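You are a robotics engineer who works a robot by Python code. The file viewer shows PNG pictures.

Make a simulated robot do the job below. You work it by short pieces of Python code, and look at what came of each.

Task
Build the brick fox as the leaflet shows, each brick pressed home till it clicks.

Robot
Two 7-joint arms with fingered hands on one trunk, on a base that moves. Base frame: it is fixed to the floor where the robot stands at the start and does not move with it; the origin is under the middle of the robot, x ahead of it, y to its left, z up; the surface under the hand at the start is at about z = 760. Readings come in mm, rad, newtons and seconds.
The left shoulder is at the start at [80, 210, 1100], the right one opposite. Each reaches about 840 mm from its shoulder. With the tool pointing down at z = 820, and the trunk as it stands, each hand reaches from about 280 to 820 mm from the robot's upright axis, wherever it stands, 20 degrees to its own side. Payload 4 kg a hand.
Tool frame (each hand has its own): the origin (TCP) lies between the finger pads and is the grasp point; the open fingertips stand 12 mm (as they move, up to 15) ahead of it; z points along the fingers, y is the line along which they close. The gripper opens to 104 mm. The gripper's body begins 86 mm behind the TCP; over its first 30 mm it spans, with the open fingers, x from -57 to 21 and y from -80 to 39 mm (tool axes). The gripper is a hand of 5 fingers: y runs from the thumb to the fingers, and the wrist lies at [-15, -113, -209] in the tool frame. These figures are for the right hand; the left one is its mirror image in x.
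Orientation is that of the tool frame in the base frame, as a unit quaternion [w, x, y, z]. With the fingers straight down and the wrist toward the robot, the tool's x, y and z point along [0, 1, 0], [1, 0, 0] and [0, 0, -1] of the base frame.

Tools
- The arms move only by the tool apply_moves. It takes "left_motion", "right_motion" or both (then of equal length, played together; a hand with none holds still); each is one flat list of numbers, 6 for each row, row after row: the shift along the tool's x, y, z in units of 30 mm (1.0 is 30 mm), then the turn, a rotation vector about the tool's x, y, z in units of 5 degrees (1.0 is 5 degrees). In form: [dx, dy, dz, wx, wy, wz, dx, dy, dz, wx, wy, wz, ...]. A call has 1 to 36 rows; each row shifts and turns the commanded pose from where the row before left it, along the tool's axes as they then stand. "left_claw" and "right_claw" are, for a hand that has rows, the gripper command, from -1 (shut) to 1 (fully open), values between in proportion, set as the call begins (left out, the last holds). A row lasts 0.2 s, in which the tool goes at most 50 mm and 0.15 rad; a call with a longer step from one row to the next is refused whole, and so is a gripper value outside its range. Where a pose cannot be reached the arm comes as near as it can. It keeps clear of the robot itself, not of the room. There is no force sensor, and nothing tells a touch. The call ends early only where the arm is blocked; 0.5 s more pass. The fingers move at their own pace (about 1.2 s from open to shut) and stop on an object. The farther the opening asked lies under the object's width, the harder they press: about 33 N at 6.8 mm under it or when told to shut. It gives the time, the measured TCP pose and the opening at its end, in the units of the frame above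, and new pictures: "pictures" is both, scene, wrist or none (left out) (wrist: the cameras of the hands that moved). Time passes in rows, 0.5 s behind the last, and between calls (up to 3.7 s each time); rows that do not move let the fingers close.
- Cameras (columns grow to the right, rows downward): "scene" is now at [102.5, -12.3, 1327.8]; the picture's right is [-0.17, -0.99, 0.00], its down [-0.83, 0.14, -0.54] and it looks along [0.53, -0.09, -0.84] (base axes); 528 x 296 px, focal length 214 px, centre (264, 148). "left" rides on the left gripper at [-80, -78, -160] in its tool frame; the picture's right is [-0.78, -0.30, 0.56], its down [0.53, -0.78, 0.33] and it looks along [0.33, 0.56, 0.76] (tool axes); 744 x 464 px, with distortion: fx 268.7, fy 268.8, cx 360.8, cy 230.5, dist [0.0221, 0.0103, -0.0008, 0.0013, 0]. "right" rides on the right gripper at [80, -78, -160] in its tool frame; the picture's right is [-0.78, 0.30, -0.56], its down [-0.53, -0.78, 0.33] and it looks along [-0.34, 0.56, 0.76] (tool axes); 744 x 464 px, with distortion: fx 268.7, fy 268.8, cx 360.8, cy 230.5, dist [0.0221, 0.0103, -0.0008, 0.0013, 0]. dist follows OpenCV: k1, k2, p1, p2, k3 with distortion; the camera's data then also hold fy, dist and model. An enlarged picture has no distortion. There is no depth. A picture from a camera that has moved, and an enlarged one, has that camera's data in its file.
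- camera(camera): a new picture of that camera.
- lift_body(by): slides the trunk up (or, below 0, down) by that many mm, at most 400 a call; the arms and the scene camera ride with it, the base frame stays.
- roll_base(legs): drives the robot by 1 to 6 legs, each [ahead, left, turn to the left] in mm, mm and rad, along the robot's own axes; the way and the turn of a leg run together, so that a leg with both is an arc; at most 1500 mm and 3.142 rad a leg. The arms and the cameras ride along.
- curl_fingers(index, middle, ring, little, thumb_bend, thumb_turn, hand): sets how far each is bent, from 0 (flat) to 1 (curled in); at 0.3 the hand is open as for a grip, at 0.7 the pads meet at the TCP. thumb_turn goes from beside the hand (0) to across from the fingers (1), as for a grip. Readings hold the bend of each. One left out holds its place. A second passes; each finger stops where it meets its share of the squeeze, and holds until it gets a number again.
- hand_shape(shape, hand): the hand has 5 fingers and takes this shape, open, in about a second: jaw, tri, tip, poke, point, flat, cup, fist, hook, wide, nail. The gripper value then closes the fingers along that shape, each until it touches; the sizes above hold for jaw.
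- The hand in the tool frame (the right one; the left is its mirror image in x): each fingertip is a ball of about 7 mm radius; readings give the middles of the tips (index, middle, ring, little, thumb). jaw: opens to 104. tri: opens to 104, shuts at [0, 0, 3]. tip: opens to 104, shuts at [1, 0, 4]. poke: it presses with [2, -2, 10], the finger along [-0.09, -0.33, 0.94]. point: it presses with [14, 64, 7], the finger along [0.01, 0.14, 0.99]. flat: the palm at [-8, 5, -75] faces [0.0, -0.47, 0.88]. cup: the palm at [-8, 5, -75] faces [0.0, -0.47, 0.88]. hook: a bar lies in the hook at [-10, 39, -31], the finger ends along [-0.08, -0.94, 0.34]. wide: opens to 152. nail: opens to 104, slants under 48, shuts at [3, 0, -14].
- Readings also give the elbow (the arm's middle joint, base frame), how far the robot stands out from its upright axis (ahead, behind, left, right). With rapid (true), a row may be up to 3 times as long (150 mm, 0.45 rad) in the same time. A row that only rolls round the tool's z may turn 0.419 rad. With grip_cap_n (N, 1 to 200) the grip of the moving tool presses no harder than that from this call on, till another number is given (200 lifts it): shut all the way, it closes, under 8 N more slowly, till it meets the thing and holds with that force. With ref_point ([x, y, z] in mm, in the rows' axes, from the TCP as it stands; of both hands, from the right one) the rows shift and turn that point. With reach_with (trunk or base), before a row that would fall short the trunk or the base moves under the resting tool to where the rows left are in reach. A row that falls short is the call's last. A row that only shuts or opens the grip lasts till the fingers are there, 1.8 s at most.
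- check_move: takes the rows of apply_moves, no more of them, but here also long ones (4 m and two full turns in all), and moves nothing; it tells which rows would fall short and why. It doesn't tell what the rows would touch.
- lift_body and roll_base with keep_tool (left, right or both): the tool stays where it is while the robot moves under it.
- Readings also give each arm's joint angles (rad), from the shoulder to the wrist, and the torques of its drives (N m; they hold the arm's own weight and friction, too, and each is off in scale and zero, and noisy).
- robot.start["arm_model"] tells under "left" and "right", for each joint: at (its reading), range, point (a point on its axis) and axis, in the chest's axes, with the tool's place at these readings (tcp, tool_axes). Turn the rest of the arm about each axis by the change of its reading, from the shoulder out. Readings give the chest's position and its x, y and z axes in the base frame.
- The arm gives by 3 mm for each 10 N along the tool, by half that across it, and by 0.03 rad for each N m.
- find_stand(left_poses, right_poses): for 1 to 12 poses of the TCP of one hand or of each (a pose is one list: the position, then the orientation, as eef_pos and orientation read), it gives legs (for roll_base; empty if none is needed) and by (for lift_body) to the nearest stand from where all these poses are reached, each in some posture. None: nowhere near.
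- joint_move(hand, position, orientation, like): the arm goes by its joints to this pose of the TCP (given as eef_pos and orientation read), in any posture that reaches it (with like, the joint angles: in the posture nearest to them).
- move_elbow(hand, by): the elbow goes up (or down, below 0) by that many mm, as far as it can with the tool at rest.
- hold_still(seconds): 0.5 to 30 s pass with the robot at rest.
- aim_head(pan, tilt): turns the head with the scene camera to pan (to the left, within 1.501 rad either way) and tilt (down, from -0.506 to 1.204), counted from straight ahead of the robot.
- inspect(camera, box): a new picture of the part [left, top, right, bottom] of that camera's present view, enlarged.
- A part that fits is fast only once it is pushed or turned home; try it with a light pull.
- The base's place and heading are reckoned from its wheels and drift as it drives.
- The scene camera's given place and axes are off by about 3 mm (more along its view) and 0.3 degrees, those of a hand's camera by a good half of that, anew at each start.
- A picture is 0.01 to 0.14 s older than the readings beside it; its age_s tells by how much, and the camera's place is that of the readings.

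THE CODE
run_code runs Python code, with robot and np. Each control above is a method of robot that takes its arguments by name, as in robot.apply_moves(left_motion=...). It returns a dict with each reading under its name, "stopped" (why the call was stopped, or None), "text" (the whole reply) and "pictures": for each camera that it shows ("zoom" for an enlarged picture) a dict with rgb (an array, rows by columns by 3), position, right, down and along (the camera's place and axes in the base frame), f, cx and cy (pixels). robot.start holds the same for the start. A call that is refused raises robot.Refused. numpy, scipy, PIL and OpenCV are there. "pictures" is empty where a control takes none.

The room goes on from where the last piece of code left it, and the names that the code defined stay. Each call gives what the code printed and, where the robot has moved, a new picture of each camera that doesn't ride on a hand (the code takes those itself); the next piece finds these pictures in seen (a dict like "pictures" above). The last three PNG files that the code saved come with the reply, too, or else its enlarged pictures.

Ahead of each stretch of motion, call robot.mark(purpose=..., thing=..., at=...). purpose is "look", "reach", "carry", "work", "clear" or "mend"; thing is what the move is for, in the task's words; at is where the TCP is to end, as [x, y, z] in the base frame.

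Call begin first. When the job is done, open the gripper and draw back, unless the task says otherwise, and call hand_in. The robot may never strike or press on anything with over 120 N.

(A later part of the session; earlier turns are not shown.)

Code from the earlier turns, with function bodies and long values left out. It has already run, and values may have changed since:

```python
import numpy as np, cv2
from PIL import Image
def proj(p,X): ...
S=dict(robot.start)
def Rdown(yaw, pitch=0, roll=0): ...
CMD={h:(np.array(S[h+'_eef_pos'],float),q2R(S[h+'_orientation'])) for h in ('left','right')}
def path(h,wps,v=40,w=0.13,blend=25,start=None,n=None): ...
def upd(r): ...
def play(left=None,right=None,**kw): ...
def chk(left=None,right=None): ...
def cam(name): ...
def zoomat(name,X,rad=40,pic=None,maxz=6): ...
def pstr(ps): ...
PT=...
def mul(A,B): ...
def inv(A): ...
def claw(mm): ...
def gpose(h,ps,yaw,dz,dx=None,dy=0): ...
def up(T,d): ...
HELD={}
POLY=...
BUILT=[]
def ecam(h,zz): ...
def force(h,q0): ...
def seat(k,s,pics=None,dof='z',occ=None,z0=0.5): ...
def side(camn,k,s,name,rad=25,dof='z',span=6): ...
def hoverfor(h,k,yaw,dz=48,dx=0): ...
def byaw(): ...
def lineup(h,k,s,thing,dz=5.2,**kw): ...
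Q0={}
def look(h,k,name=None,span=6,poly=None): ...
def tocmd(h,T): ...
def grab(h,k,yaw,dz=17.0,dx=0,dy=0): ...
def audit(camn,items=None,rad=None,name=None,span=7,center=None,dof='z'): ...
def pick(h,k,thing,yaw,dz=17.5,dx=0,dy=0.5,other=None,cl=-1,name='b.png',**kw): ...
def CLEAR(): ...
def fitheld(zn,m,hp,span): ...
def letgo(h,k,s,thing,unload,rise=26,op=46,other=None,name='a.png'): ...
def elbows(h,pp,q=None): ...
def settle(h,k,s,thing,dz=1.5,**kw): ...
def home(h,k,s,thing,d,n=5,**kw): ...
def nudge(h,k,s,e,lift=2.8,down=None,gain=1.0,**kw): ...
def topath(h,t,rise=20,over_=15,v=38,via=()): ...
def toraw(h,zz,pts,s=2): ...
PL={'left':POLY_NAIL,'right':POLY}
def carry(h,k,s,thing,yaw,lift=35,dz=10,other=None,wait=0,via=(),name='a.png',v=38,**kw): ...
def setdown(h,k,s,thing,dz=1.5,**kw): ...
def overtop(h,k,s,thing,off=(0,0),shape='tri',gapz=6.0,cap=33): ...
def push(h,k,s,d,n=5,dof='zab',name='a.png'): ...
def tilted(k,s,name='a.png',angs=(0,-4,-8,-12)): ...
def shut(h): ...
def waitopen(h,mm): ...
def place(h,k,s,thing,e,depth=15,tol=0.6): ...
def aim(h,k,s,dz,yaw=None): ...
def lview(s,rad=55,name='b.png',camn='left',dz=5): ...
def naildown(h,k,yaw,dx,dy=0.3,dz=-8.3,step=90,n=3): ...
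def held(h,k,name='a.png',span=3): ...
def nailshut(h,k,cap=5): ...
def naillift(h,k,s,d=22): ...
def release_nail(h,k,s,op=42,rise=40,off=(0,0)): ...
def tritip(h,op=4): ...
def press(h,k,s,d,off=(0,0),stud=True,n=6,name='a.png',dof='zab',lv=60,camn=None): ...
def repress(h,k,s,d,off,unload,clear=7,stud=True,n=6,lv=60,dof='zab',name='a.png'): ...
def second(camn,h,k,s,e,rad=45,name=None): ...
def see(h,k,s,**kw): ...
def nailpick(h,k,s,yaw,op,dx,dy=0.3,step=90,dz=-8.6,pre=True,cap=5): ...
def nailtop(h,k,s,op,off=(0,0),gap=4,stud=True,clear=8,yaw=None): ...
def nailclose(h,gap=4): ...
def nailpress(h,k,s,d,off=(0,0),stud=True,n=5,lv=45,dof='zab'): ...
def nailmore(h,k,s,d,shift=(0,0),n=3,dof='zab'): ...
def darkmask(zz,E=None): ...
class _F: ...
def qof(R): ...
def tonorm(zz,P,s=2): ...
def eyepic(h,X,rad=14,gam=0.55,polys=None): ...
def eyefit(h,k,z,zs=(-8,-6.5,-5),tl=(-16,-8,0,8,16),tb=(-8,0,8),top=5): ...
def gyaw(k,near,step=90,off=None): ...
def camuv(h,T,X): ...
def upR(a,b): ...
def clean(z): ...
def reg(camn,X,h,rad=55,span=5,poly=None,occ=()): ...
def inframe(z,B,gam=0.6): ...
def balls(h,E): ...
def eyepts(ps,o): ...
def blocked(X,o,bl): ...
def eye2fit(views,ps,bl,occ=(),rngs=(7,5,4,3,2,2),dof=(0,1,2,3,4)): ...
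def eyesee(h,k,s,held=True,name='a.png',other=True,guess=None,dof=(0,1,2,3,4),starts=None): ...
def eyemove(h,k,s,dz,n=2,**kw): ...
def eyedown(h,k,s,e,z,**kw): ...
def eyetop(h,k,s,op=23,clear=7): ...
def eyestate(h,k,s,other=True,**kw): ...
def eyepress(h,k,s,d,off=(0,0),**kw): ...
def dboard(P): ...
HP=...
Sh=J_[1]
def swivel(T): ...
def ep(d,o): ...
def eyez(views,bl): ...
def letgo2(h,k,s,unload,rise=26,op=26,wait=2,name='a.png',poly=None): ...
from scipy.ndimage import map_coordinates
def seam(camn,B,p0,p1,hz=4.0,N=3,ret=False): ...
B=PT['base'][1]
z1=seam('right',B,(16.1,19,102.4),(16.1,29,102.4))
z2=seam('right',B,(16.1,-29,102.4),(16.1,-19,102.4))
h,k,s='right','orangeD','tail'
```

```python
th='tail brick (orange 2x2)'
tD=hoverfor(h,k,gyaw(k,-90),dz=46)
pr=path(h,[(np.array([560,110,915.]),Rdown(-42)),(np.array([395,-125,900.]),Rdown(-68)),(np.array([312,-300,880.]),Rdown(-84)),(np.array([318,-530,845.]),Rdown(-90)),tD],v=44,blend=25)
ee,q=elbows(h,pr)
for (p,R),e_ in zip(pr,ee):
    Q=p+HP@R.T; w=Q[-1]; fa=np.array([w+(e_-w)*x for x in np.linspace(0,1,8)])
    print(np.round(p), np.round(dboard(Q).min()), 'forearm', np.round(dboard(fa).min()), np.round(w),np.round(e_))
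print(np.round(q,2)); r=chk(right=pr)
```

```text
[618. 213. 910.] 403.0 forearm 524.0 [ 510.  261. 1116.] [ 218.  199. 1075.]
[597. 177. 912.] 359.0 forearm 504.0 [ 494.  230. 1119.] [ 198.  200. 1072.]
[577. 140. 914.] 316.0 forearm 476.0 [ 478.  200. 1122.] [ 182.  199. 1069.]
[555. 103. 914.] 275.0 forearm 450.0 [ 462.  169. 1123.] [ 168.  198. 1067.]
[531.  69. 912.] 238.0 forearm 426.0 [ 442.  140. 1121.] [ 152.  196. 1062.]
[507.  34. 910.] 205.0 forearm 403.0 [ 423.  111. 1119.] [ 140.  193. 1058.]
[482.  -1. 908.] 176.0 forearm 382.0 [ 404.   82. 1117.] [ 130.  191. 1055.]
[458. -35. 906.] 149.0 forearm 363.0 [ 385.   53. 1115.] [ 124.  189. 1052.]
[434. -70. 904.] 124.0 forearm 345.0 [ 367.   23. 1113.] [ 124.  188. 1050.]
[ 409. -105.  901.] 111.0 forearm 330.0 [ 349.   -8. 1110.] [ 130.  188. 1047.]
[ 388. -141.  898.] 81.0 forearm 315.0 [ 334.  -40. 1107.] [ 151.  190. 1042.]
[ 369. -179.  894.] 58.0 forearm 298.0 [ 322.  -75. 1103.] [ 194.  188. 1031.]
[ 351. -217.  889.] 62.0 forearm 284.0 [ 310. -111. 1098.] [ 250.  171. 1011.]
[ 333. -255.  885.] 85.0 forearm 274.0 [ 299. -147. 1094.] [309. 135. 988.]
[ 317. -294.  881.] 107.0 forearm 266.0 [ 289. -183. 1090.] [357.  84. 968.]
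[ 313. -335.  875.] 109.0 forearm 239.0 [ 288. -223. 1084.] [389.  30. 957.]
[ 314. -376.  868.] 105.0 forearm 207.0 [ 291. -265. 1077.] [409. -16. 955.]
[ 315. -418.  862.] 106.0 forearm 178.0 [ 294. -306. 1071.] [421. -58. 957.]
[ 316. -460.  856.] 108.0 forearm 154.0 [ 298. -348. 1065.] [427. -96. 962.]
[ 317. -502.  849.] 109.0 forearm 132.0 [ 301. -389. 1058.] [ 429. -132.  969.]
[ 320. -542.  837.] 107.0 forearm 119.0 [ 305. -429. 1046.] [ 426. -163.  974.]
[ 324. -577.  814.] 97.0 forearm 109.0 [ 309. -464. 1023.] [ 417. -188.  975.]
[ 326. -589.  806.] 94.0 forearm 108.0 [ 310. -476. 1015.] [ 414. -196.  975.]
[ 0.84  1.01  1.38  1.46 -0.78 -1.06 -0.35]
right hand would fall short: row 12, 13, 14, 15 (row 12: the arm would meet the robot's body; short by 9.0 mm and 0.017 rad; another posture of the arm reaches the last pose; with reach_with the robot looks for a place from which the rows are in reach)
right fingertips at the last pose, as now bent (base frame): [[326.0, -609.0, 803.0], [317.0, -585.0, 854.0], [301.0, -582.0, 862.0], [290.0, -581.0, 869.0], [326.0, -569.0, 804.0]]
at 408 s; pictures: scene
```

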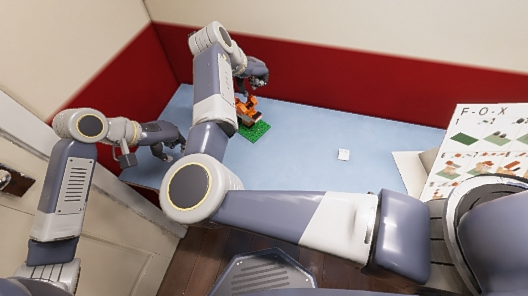

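```python
pr=path(h,[(np.array([560,110,915.]),Rdown(-46)),(np.array([405,-125,900.]),Rdown(-78)),(np.array([320,-300,880.]),Rdown(-98)),(np.array([320,-530,845.]),Rdown(-92)),tD],v=44,blend=25)
print([int(dboard(p+HP@R.T).min()) for p,R in pr]); r=chk(right=pr)
if 'short' not in r['text']:
    robot.mark(purpose='reach',thing=th,at=[float(x) for x in tD[0]])
    upd(robot.hand_shape(shape='tri',hand='right')); PL['right']=POLY
    play(right=pr,right_claw=claw(50)); look(h,k,name='a.png'); print(S['right_fingertips'])
```

```text
[402, 357, 314, 274, 237, 206, 177, 150, 128, 103, 72, 56, 69, 93, 102, 89, 90, 94, 99, 103, 103, 96, 94]
every row is in reach
right fingertips at the last pose, as now bent (base frame): [[325.0, -609.0, 803.0], [316.0, -585.0, 854.0], [300.0, -582.0, 862.0], [289.0, -581.0, 869.0], [325.0, -569.0, 804.0]]
right t 414.8 pos [ 323.7 -587.4  805.9] yaw -89.7 meas-cmd [-2.39  1.47 -0.5 ] [ 0.11  0.23 -0.02] gap 49.1 elbow [420.8, -198.0, 983.8] stopped None
right orangeD [ 324.99 -586.6   761.12] yaw 0.18 up [0. 0.] moved 2.5 score 0.61
[[8.6, 32.0, 3.8], [-9.4, 31.6, 3.6], [-25.4, -6.7, -55.4], [-36.3, -8.3, -62.5], [-0.1, -32.7, 3.2]]
at 415 s; pictures: scene, a.png
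```

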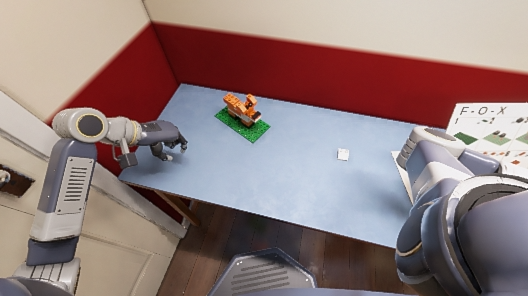

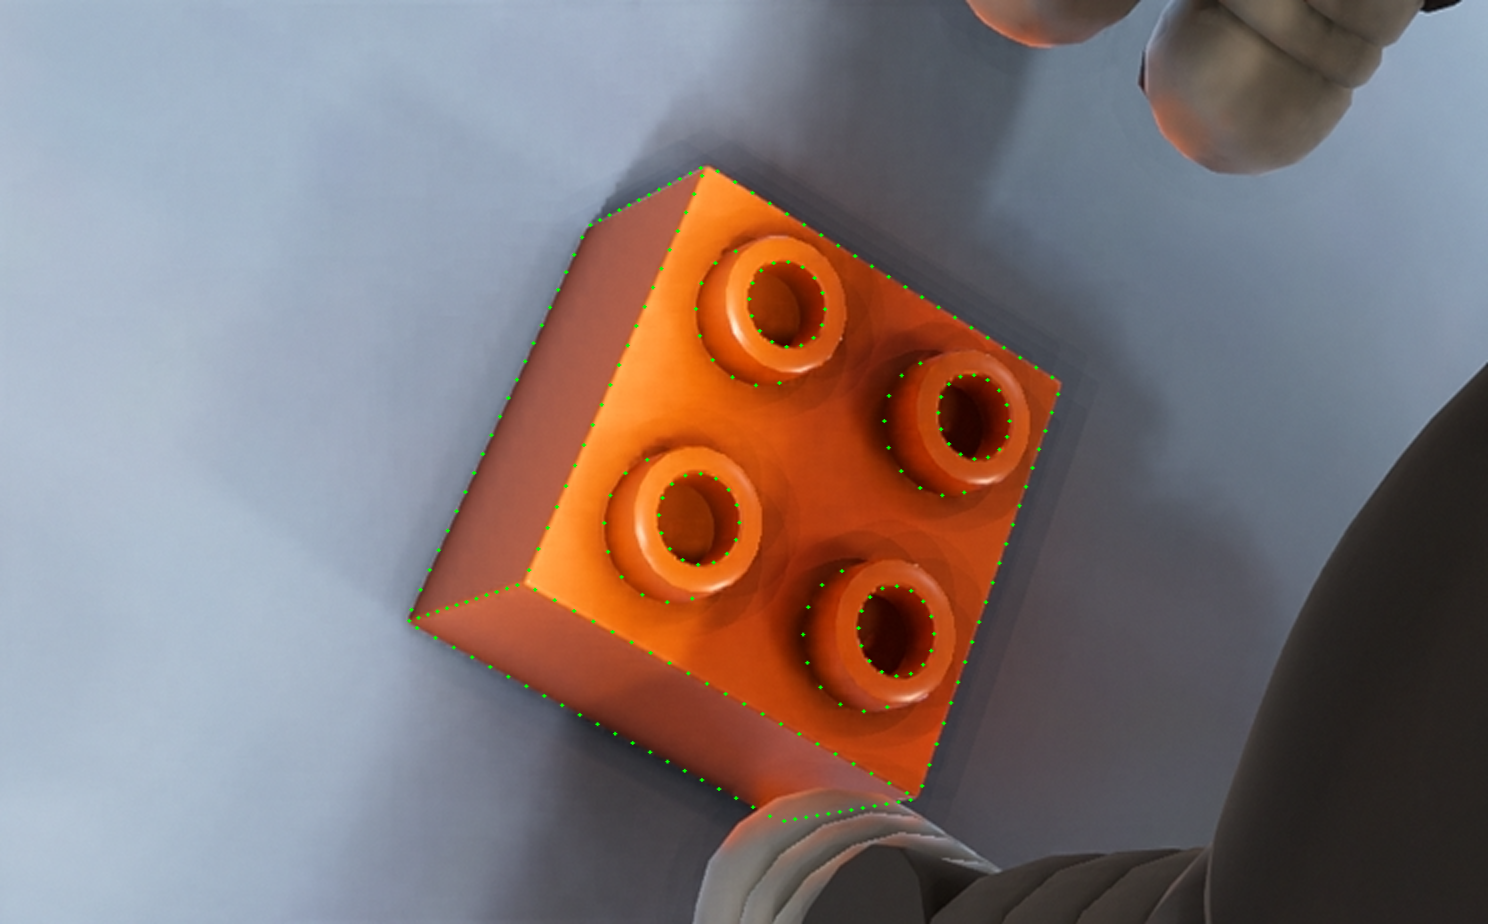

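```python
audit('scene',BUILT[-7:],rad=60,name='c.png')
ok=pick(h,k,th,-90,dz=16,dx=0,dy=0.5,name='a.png',grip_cap_n=20); print(ok,S['right_fingertips'])
```

```text
scene base [620.53 266.84 756.34] yaw -119.75 up [0. 0.] 0.62
seat orangeC [0.   0.   1.32] yaw 0.00 up [0. 0.] score 0.67
seat btile [0.   0.   0.51] yaw 0.00 up [0. 0.] score 0.48
seat oplate24 [0.   0.   0.84] yaw 0.00 up [0. 0.] score 0.39
seat eyeB [0.  0.  1.1] yaw 0.00 up [0. 0.] score 0.39
seat eyeA [0.   0.   0.89] yaw 0.00 up [0. 0.] score 0.43
seat slopeA [0.   0.   1.24] yaw 0.00 up [0. 0.] score 0.50
seat slopeB [0.   0.   1.18] yaw 0.00 up [0. 0.] score 0.50
right orangeD [ 324.98 -586.6   761.1 ] yaw 0.19 up [0. 0.] moved 0.0 score 0.62
right t 415.6 pos [ 325.3 -591.2  777.6] yaw -89.5 meas-cmd [-2.07 -2.63 -0.  ] [ 0.   -0.11  0.25] gap 49.1 elbow [417.3, -193.5, 976.4] stopped None
right orangeD [ 325.71 -589.77  760.62] yaw 0.21 up [0. 0.] moved 3.3 score 0.62
 before closing [ 0.32 -1.46 16.97] yaw 0.25 up [0.34 0.12]
right t 417.1 pos [ 325.2 -591.1  778. ] yaw -89.5 meas-cmd [-2.17 -2.53  0.4 ] [ 0.   -0.11  0.25] gap 28.6 elbow [417.3, -193.5, 976.4] stopped None
right orangeD in tool [-0.   -2.33 17.  ] yaw -2.01 up [1.22 0.92] score 0.53
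True [[8.7, 18.9, 3.7], [-9.0, 20.2, 3.1], [-25.6, -7.2, -57.1], [-36.0, -7.6, -63.1], [0.0, -21.9, 2.1]]
at 417 s; pictures: scene, c.png, a.png
```

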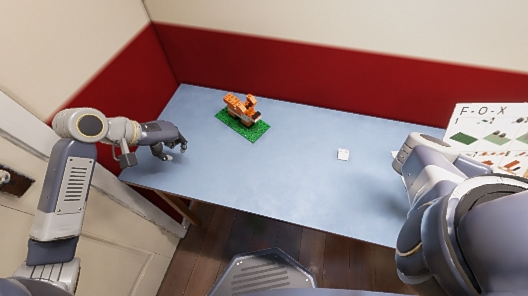

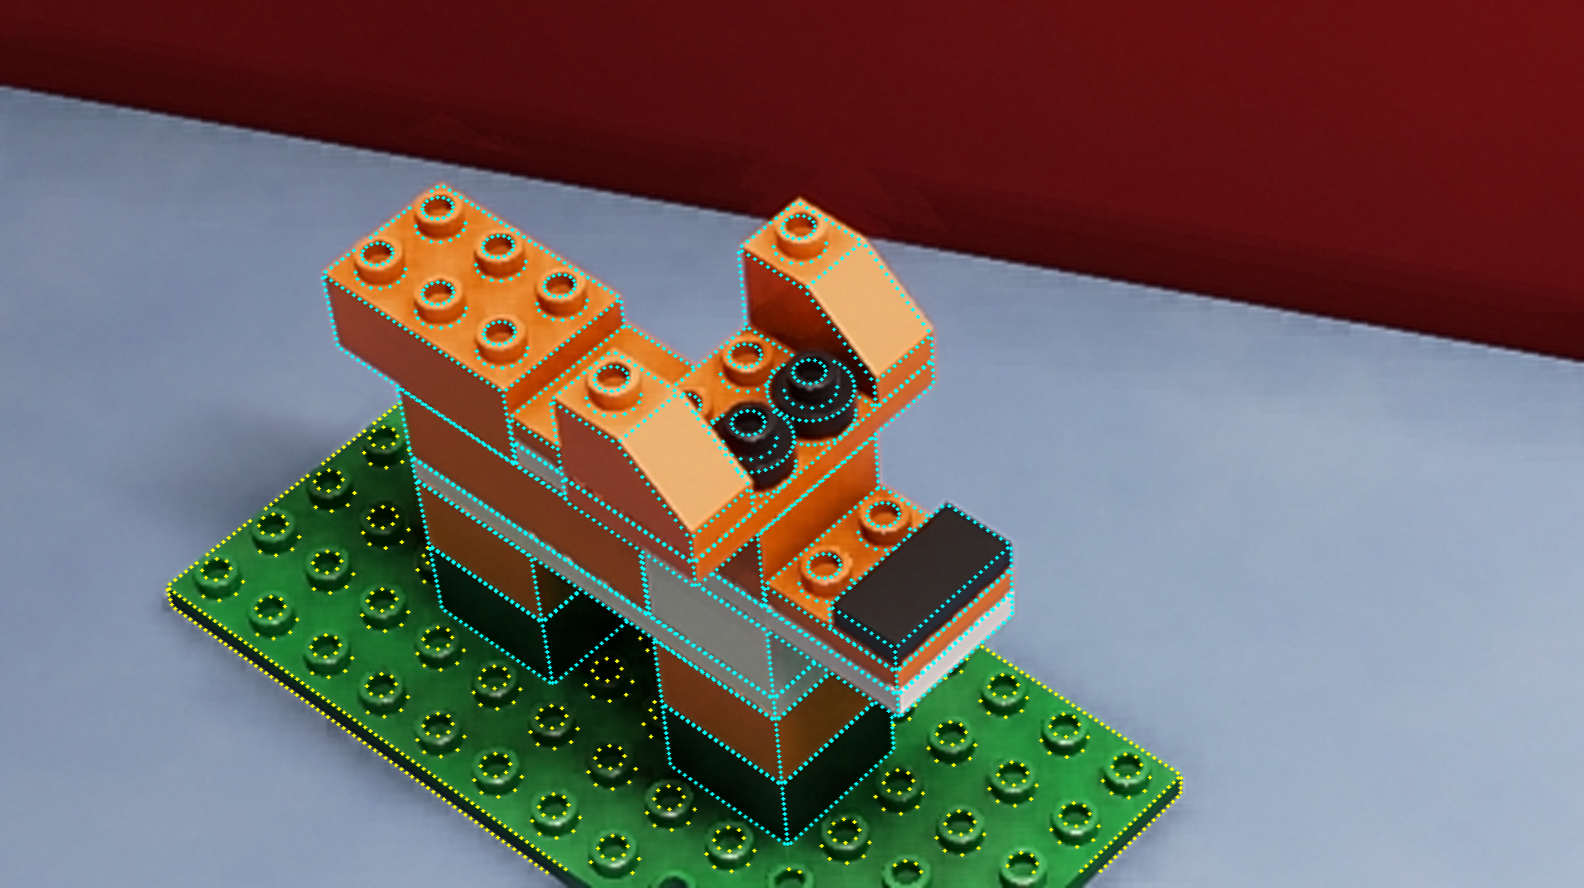

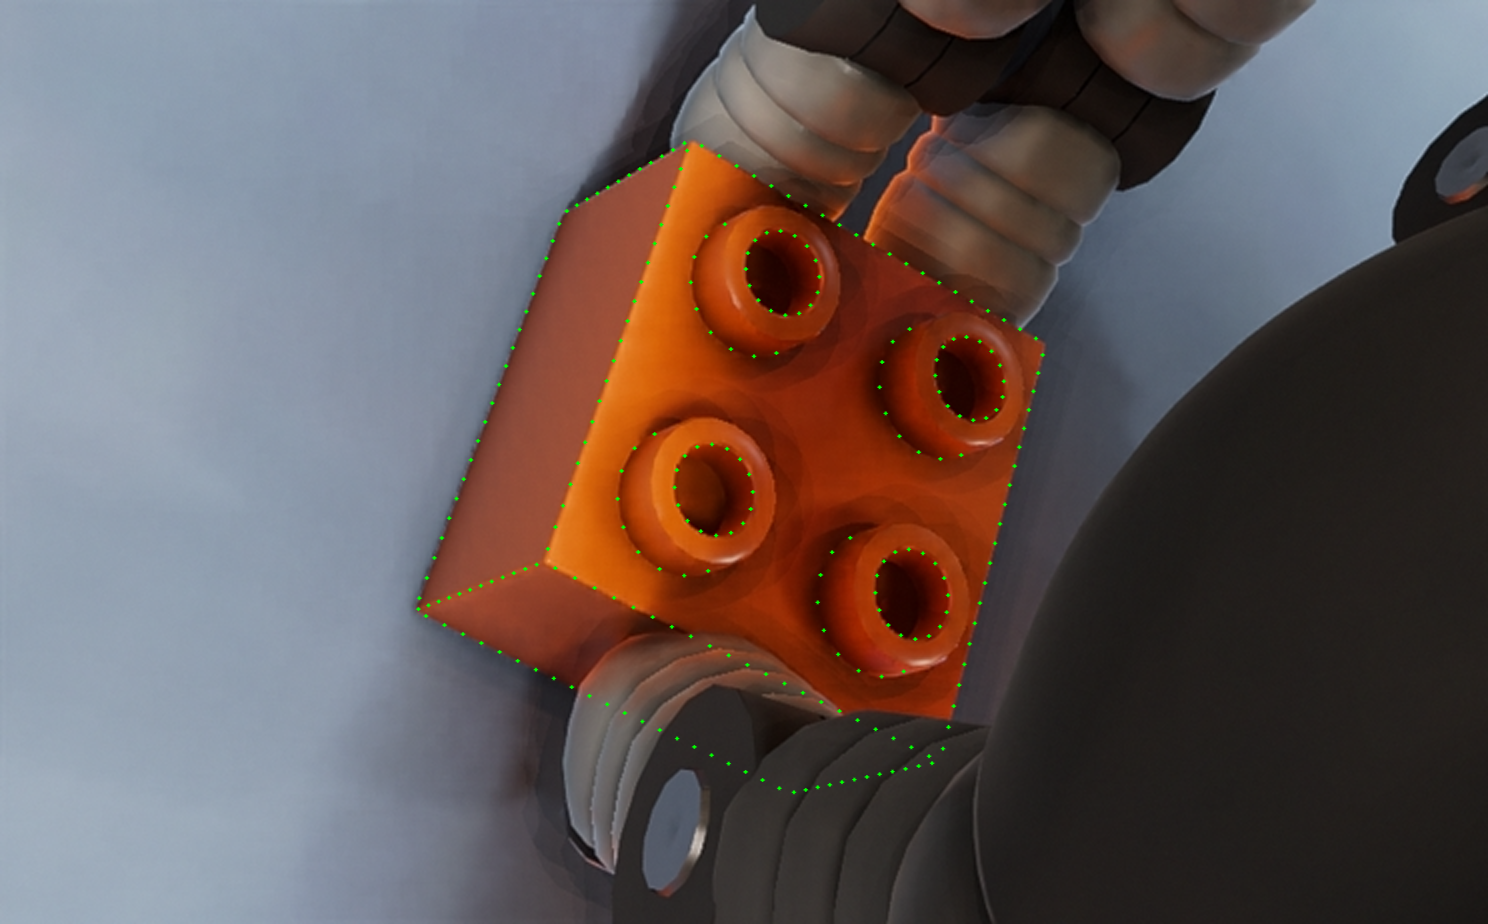

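```python
OFF=np.zeros(3)
t=aim(h,k,s,11,yaw=byaw()+90); c=CMD[h]; top=CLEAR()+HELD[h][0][2]+12; print(pstr(t),top)
pr=path(h,[(c[0]+[-2,4,40],c[1]),(np.array([320,-520,850.]),Rdown(-92)),(np.array([320,-300,880.]),Rdown(-98)),(np.array([405,-125,900.]),Rdown(-76)),(np.array([535,170,top]),Rdown(-42)),(np.r_[t[0][:2]+[-6,-2],top-8],t[1]),t],v=44,blend=20)
print([int(dboard(p+HP@R.T).min()) for p,R in pr]); print(np.round([mul(inv(PT['base'][1]),T)[0] for T in pr[-9:]])); r=chk(right=pr)
if 'short' not in r['text']:
    robot.mark(purpose='carry',thing=th,at=[float(x) for x in t[0]]); play(right=pr); e=see(h,k,s); e2=second('left',h,k,s,e,name='b.png')
```

```text
[646.78 307.38 877.28] yaw 57.95 up [1.29 0.54] 914.8434614337486
[89, 101, 106, 103, 98, 93, 89, 94, 107, 81, 58, 60, 87, 125, 147, 177, 210, 243, 278, 316, 355, 391, 430, 470, 496, 498]
[[233. -15. 150.]
 [191. -19. 152.]
 [148. -24. 154.]
 [106. -24. 154.]
 [ 64. -17. 152.]
 [ 22. -11. 150.]
 [-20.  -5. 148.]
 [-49.   1. 131.]
 [-51.   3. 117.]]
every row is in reach
right fingertips at the last pose, as now bent (base frame): [[667.0, 305.0, 874.0], [659.0, 289.0, 875.0], [626.0, 289.0, 934.0], [619.0, 280.0, 940.0], [628.0, 319.0, 876.0]]
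right t 423.4 pos [645.2 308.8 878.4] yaw -32.1 meas-cmd [-1.58  1.42  1.12] [ 0.02  0.29 -0.04] gap 25.7 elbow [289.8, 182.4, 1085.2] stopped None
base [617.09 265.2  760.57] yaw -119.87 up [ 0.15 -0.08] score 0.57
orangeD in tool [ 0.46 -1.95 17.43] yaw -1.52 up [1.32 0.64] score 0.48
orangeD rel. to slot [-4.64  0.61 10.8 ] yaw -0.72 up [-0.31 -0.07]
left base 0.51 orangeD [-4.45 -0.36 11.21] yaw -1.02 up [-0.31 -0.07] 0.46
at 423 s; pictures: scene, a.png, b.png
```

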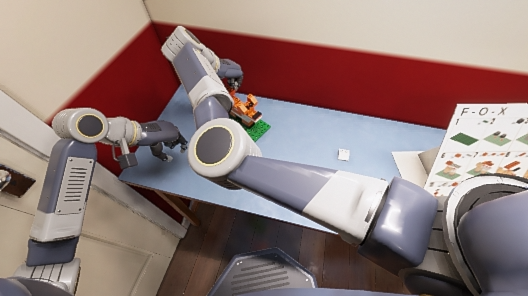

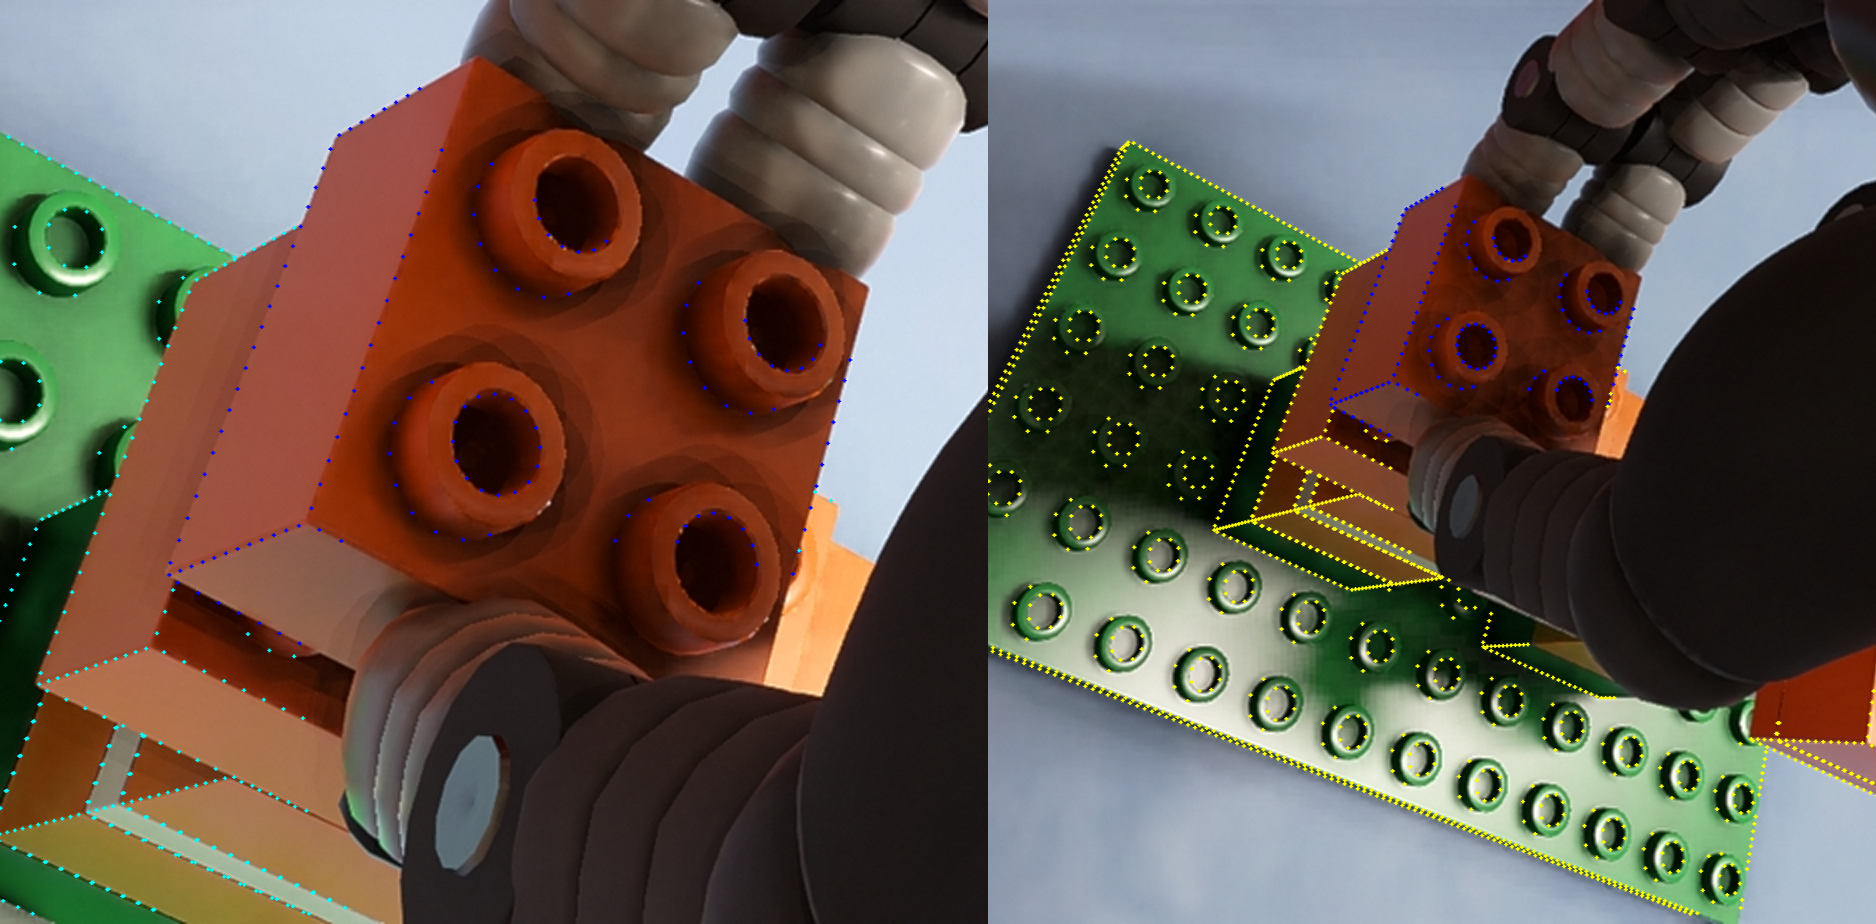

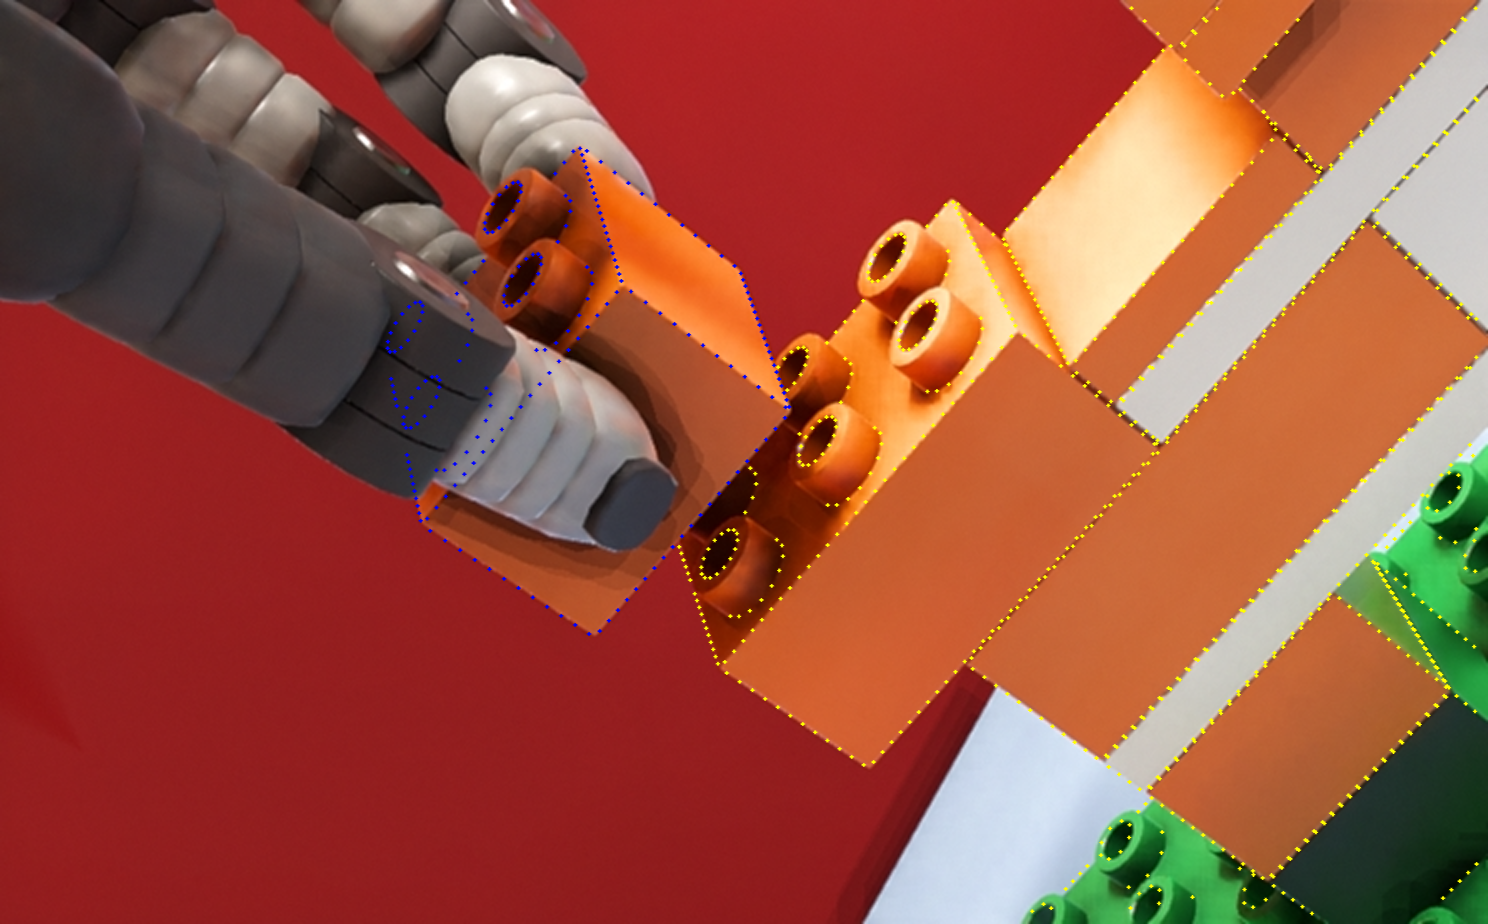

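```python
e=lineup(h,k,s,th,dz=5.8); e2=second('left',h,k,s,e,name='b.png')
```

```text
right t 424.3 pos [643.3 303.2 872.2] yaw -31.6 meas-cmd [-0.62 -0.4  -0.07] [-0.32 -0.03 -0.25] gap 25.7 elbow [276.3, 186.4, 1076.6] stopped None
base [618.56 264.2  760.51] yaw -119.89 up [0.2  0.07] score 0.58
orangeD in tool [ 0.58 -2.11 17.27] yaw -1.46 up [1.22 0.84] score 0.53
orangeD rel. to slot [ 1.12 -0.01  4.93] yaw -0.25 up [ 0.12 -0.23]
left base 0.52 orangeD [ 1.32 -0.69  5.1 ] yaw -0.42 up [ 0.12 -0.23] 0.41
at 424 s; pictures: scene, a.png, b.png
```

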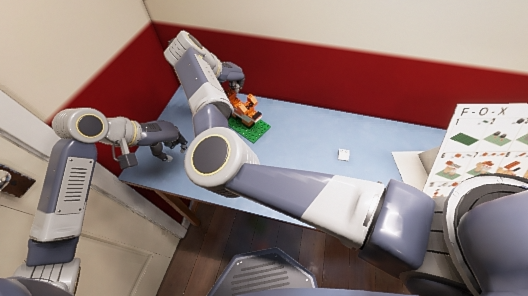

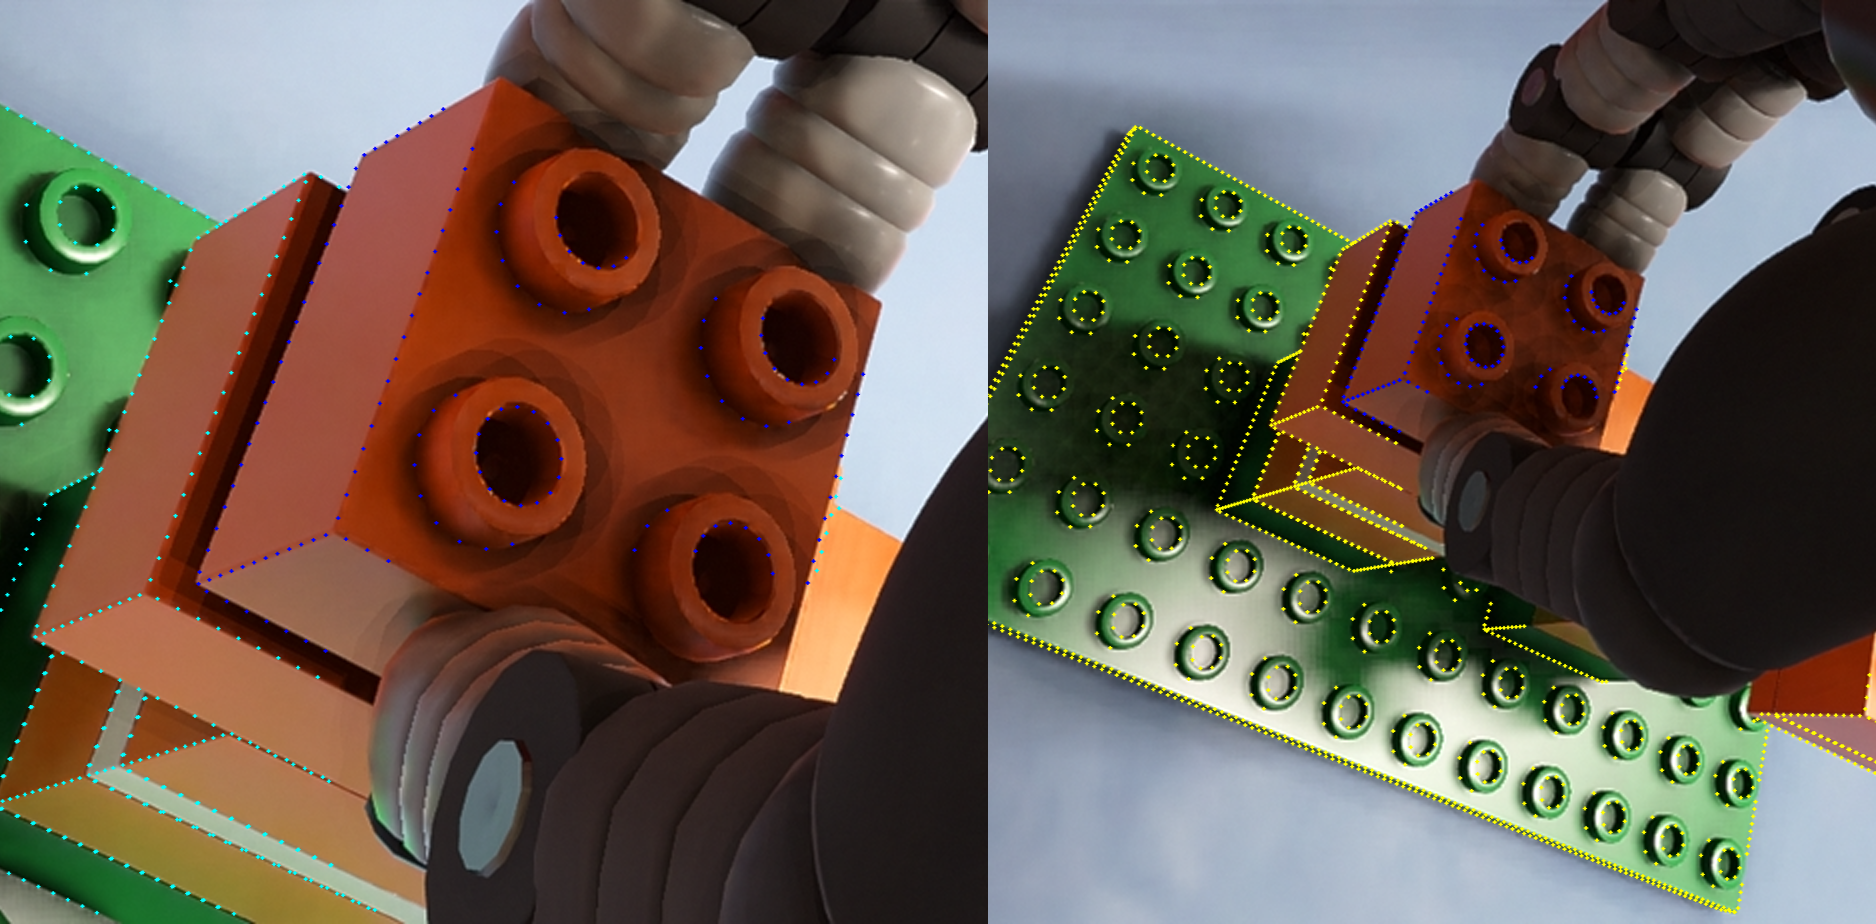

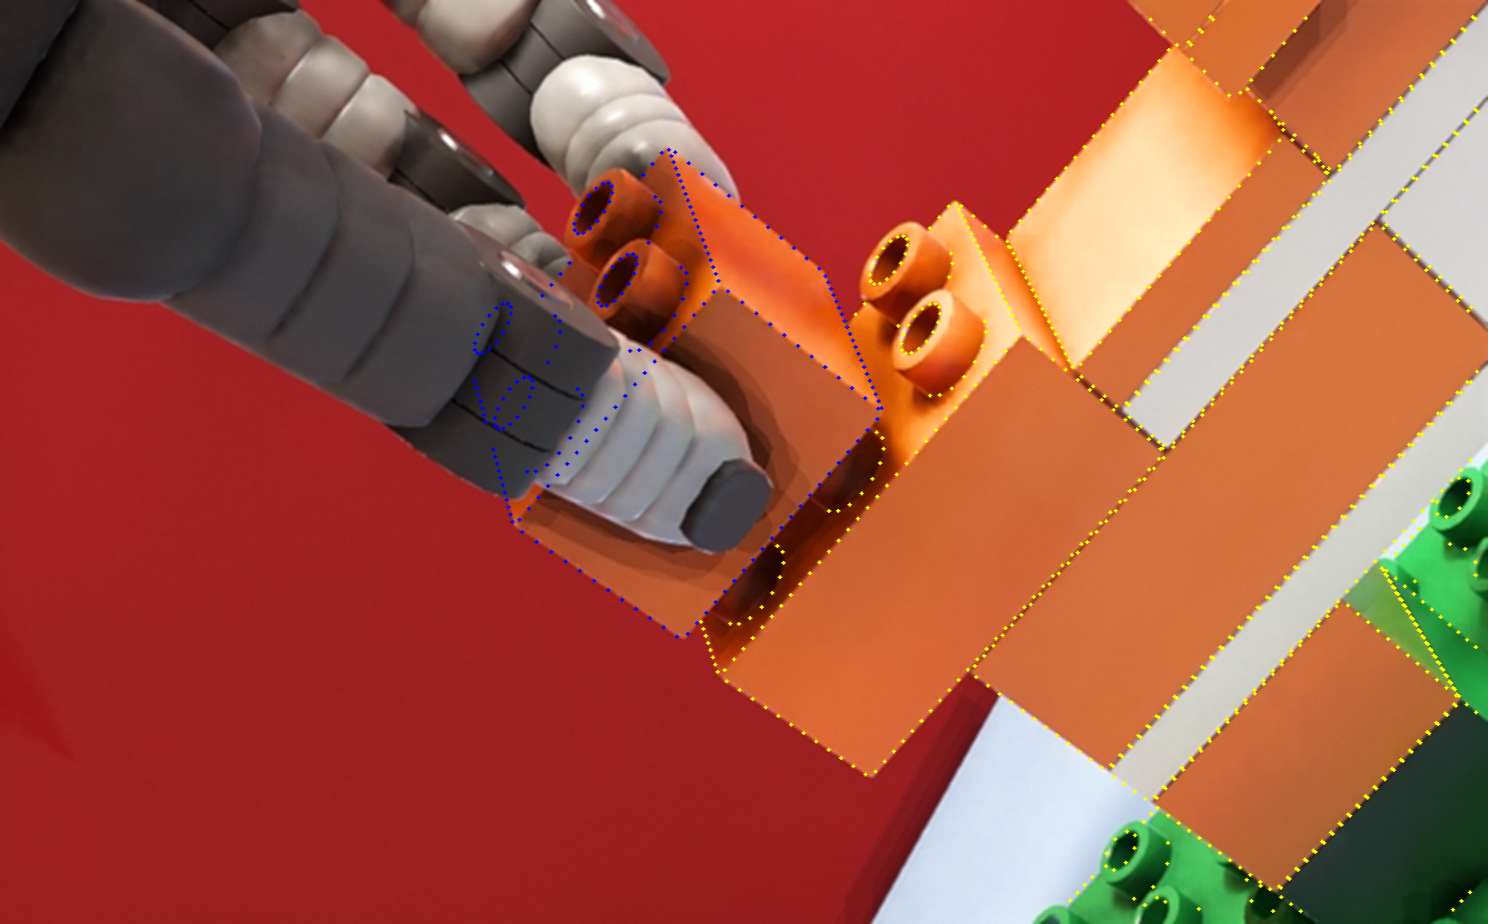

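```python
t=aim(h,k,s,1.5); z0=CMD[h][0][2]-t[0][2]; Q0[h]=np.array(S[h+'_joint torques']); robot.mark(purpose='carry',thing=th,at=[float(x) for x in t[0]])
play(right=[up(t,z0),up(t,z0*0.8),up(t,z0*0.4),t]); print('force',force(h,Q0[h])); e=see(h,k,s,span=3); e2=second('left',h,k,s,e,name='b.png')
```

```text
right t 425.3 pos [644.3 303.3 870.8] yaw -31.3 meas-cmd [-0.26 -1.26  1.97] [ 0.01  0.03 -0.24] gap 25.1 elbow [278.6, 181.6, 1074.7] stopped None
force (array([-0.78,  0.11,  3.29]), np.float64(2.8))
base [618.99 263.76 760.64] yaw -120.05 up [ 0.13 -0.16] score 0.58
orangeD in tool [ 0.63 -2.14 17.12] yaw -1.54 up [1.32 0.87] score 0.53
orangeD rel. to slot [-0.09 -0.18  3.38] yaw 0.24 up [-0.08  0.2 ]
left base 0.52 orangeD [ 0.17 -0.86  3.64] yaw -0.09 up [-0.07  0.2 ] 0.43
at 425 s; pictures: scene, a.png, b.png
```

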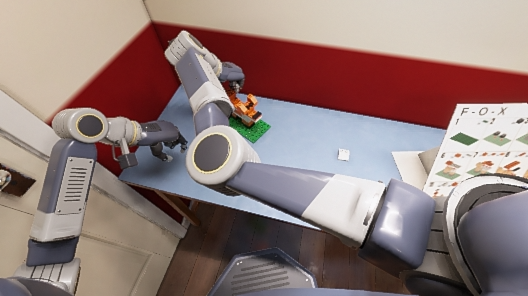

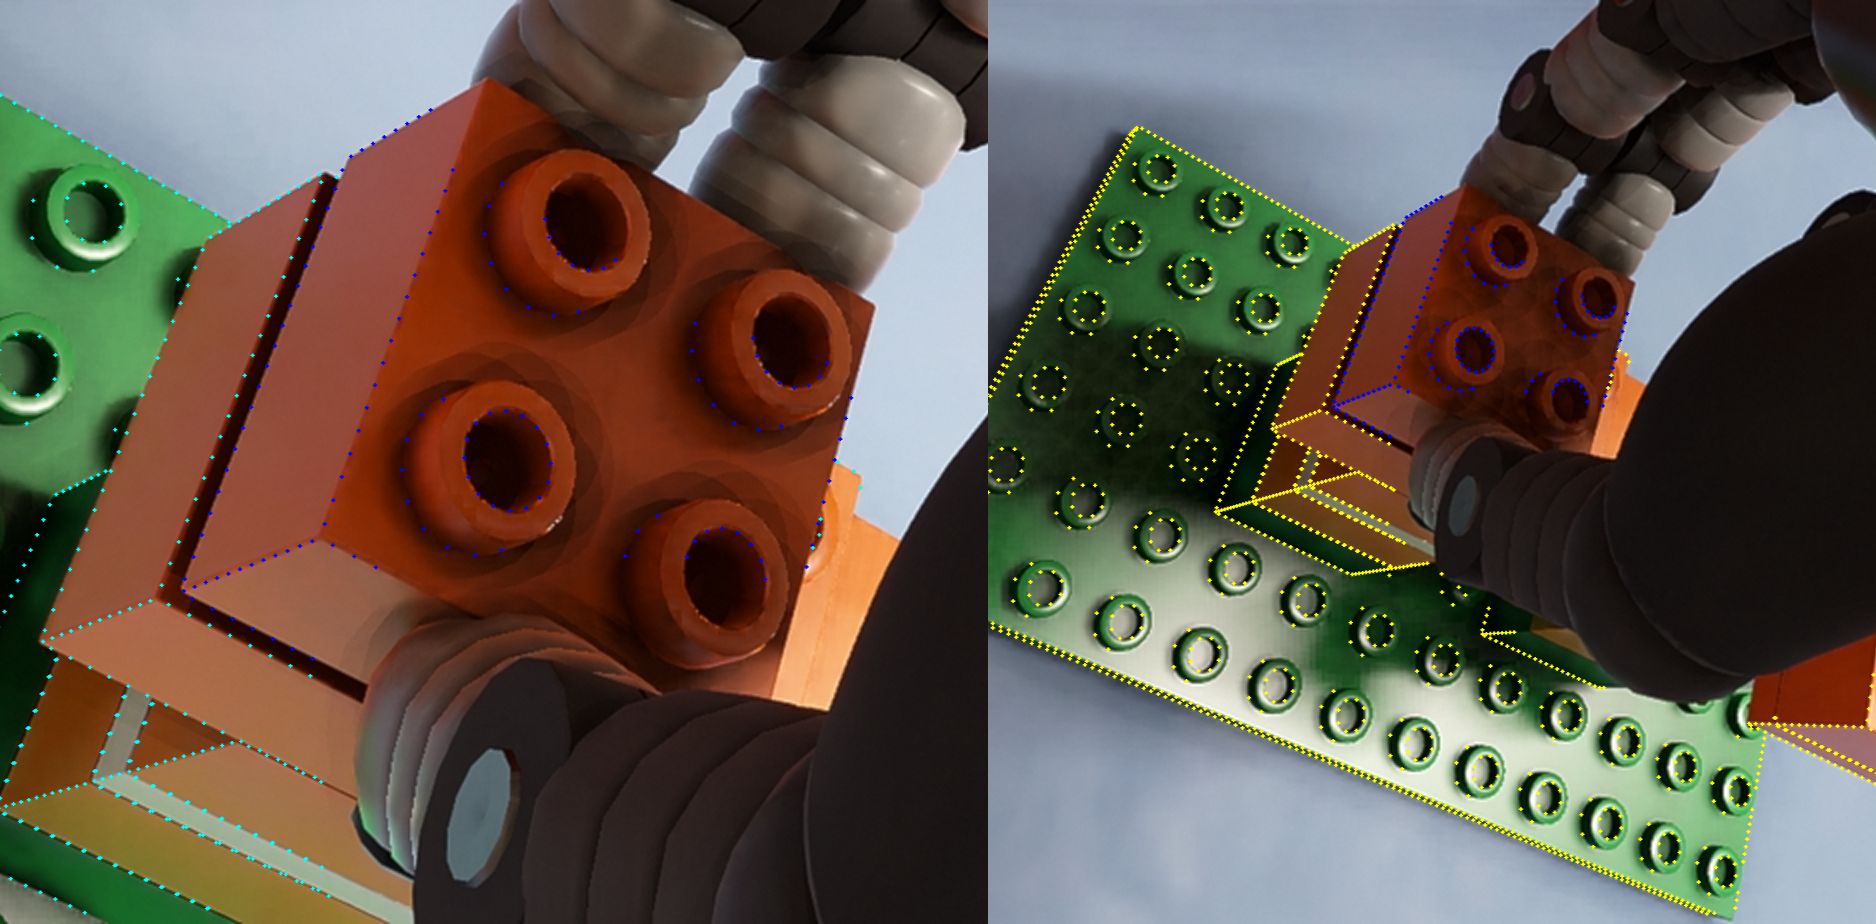

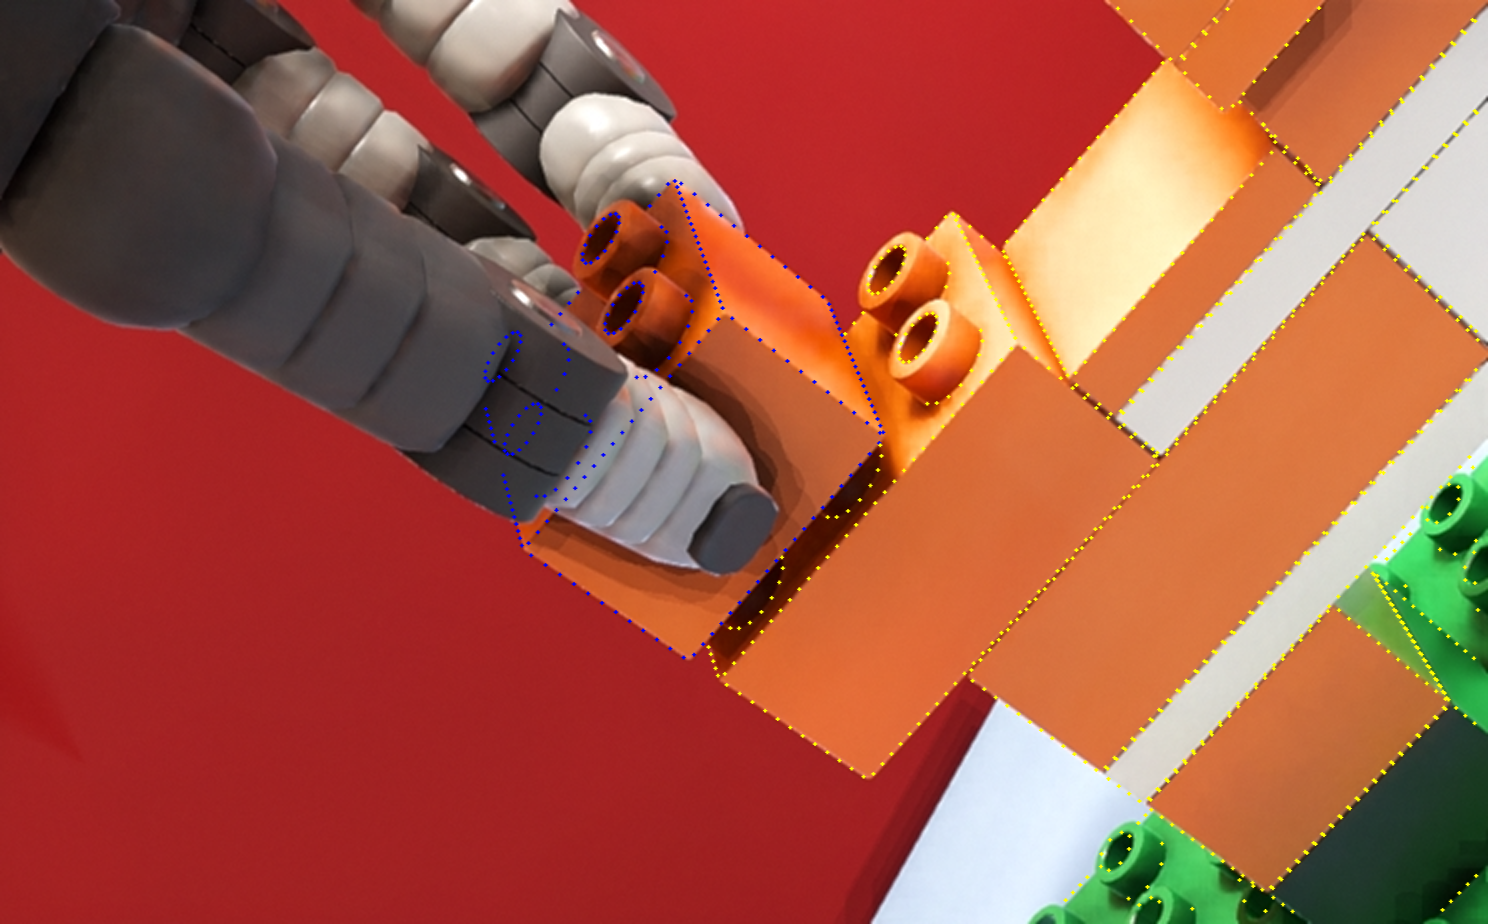

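```python
e=home(h,k,s,th,15); side('left',k,s,'b.png',rad=30,dof='zab'); print(S['right_fingertips'])
```

```text
right t 426.7 pos [646.1 304.1 865.3] yaw -31.3 meas-cmd [ 1.54 -0.46 11.47] [ 0.14 -0.42 -0.24] gap 25.6 elbow [280.7, 182.0, 1075.0] stopped None
force (array([-3.1 , -0.3 , 19.32]), np.float64(17.3))
base [620.19 264.59 759.98] yaw -119.98 up [ 0.19 -0.18] score 0.57
orangeD in tool [ 0.36 -2.82 15.59] yaw -1.54 up [2.01 1.23] score 0.56
orangeD rel. to slot [-0.12 -0.28  0.06] yaw 0.16 up [-0.41  0.18]
seat orangeD [ 0.    0.   -0.45] yaw 0.00 up [-0. -0.] score 0.43
left base [618.22 265.54 759.32] yaw -119.52 up [0. 0.] 0.51
seat orangeD [0.   0.   0.02] yaw 0.00 up [-0.28  0.2 ] score 0.40
[[8.5, 17.3, 3.2], [-8.9, 18.2, 2.9], [-25.2, -5.2, -65.6], [-37.3, -5.9, -71.0], [-1.3, -22.0, 3.1]]
at 427 s; pictures: scene, a.png, b.png
```

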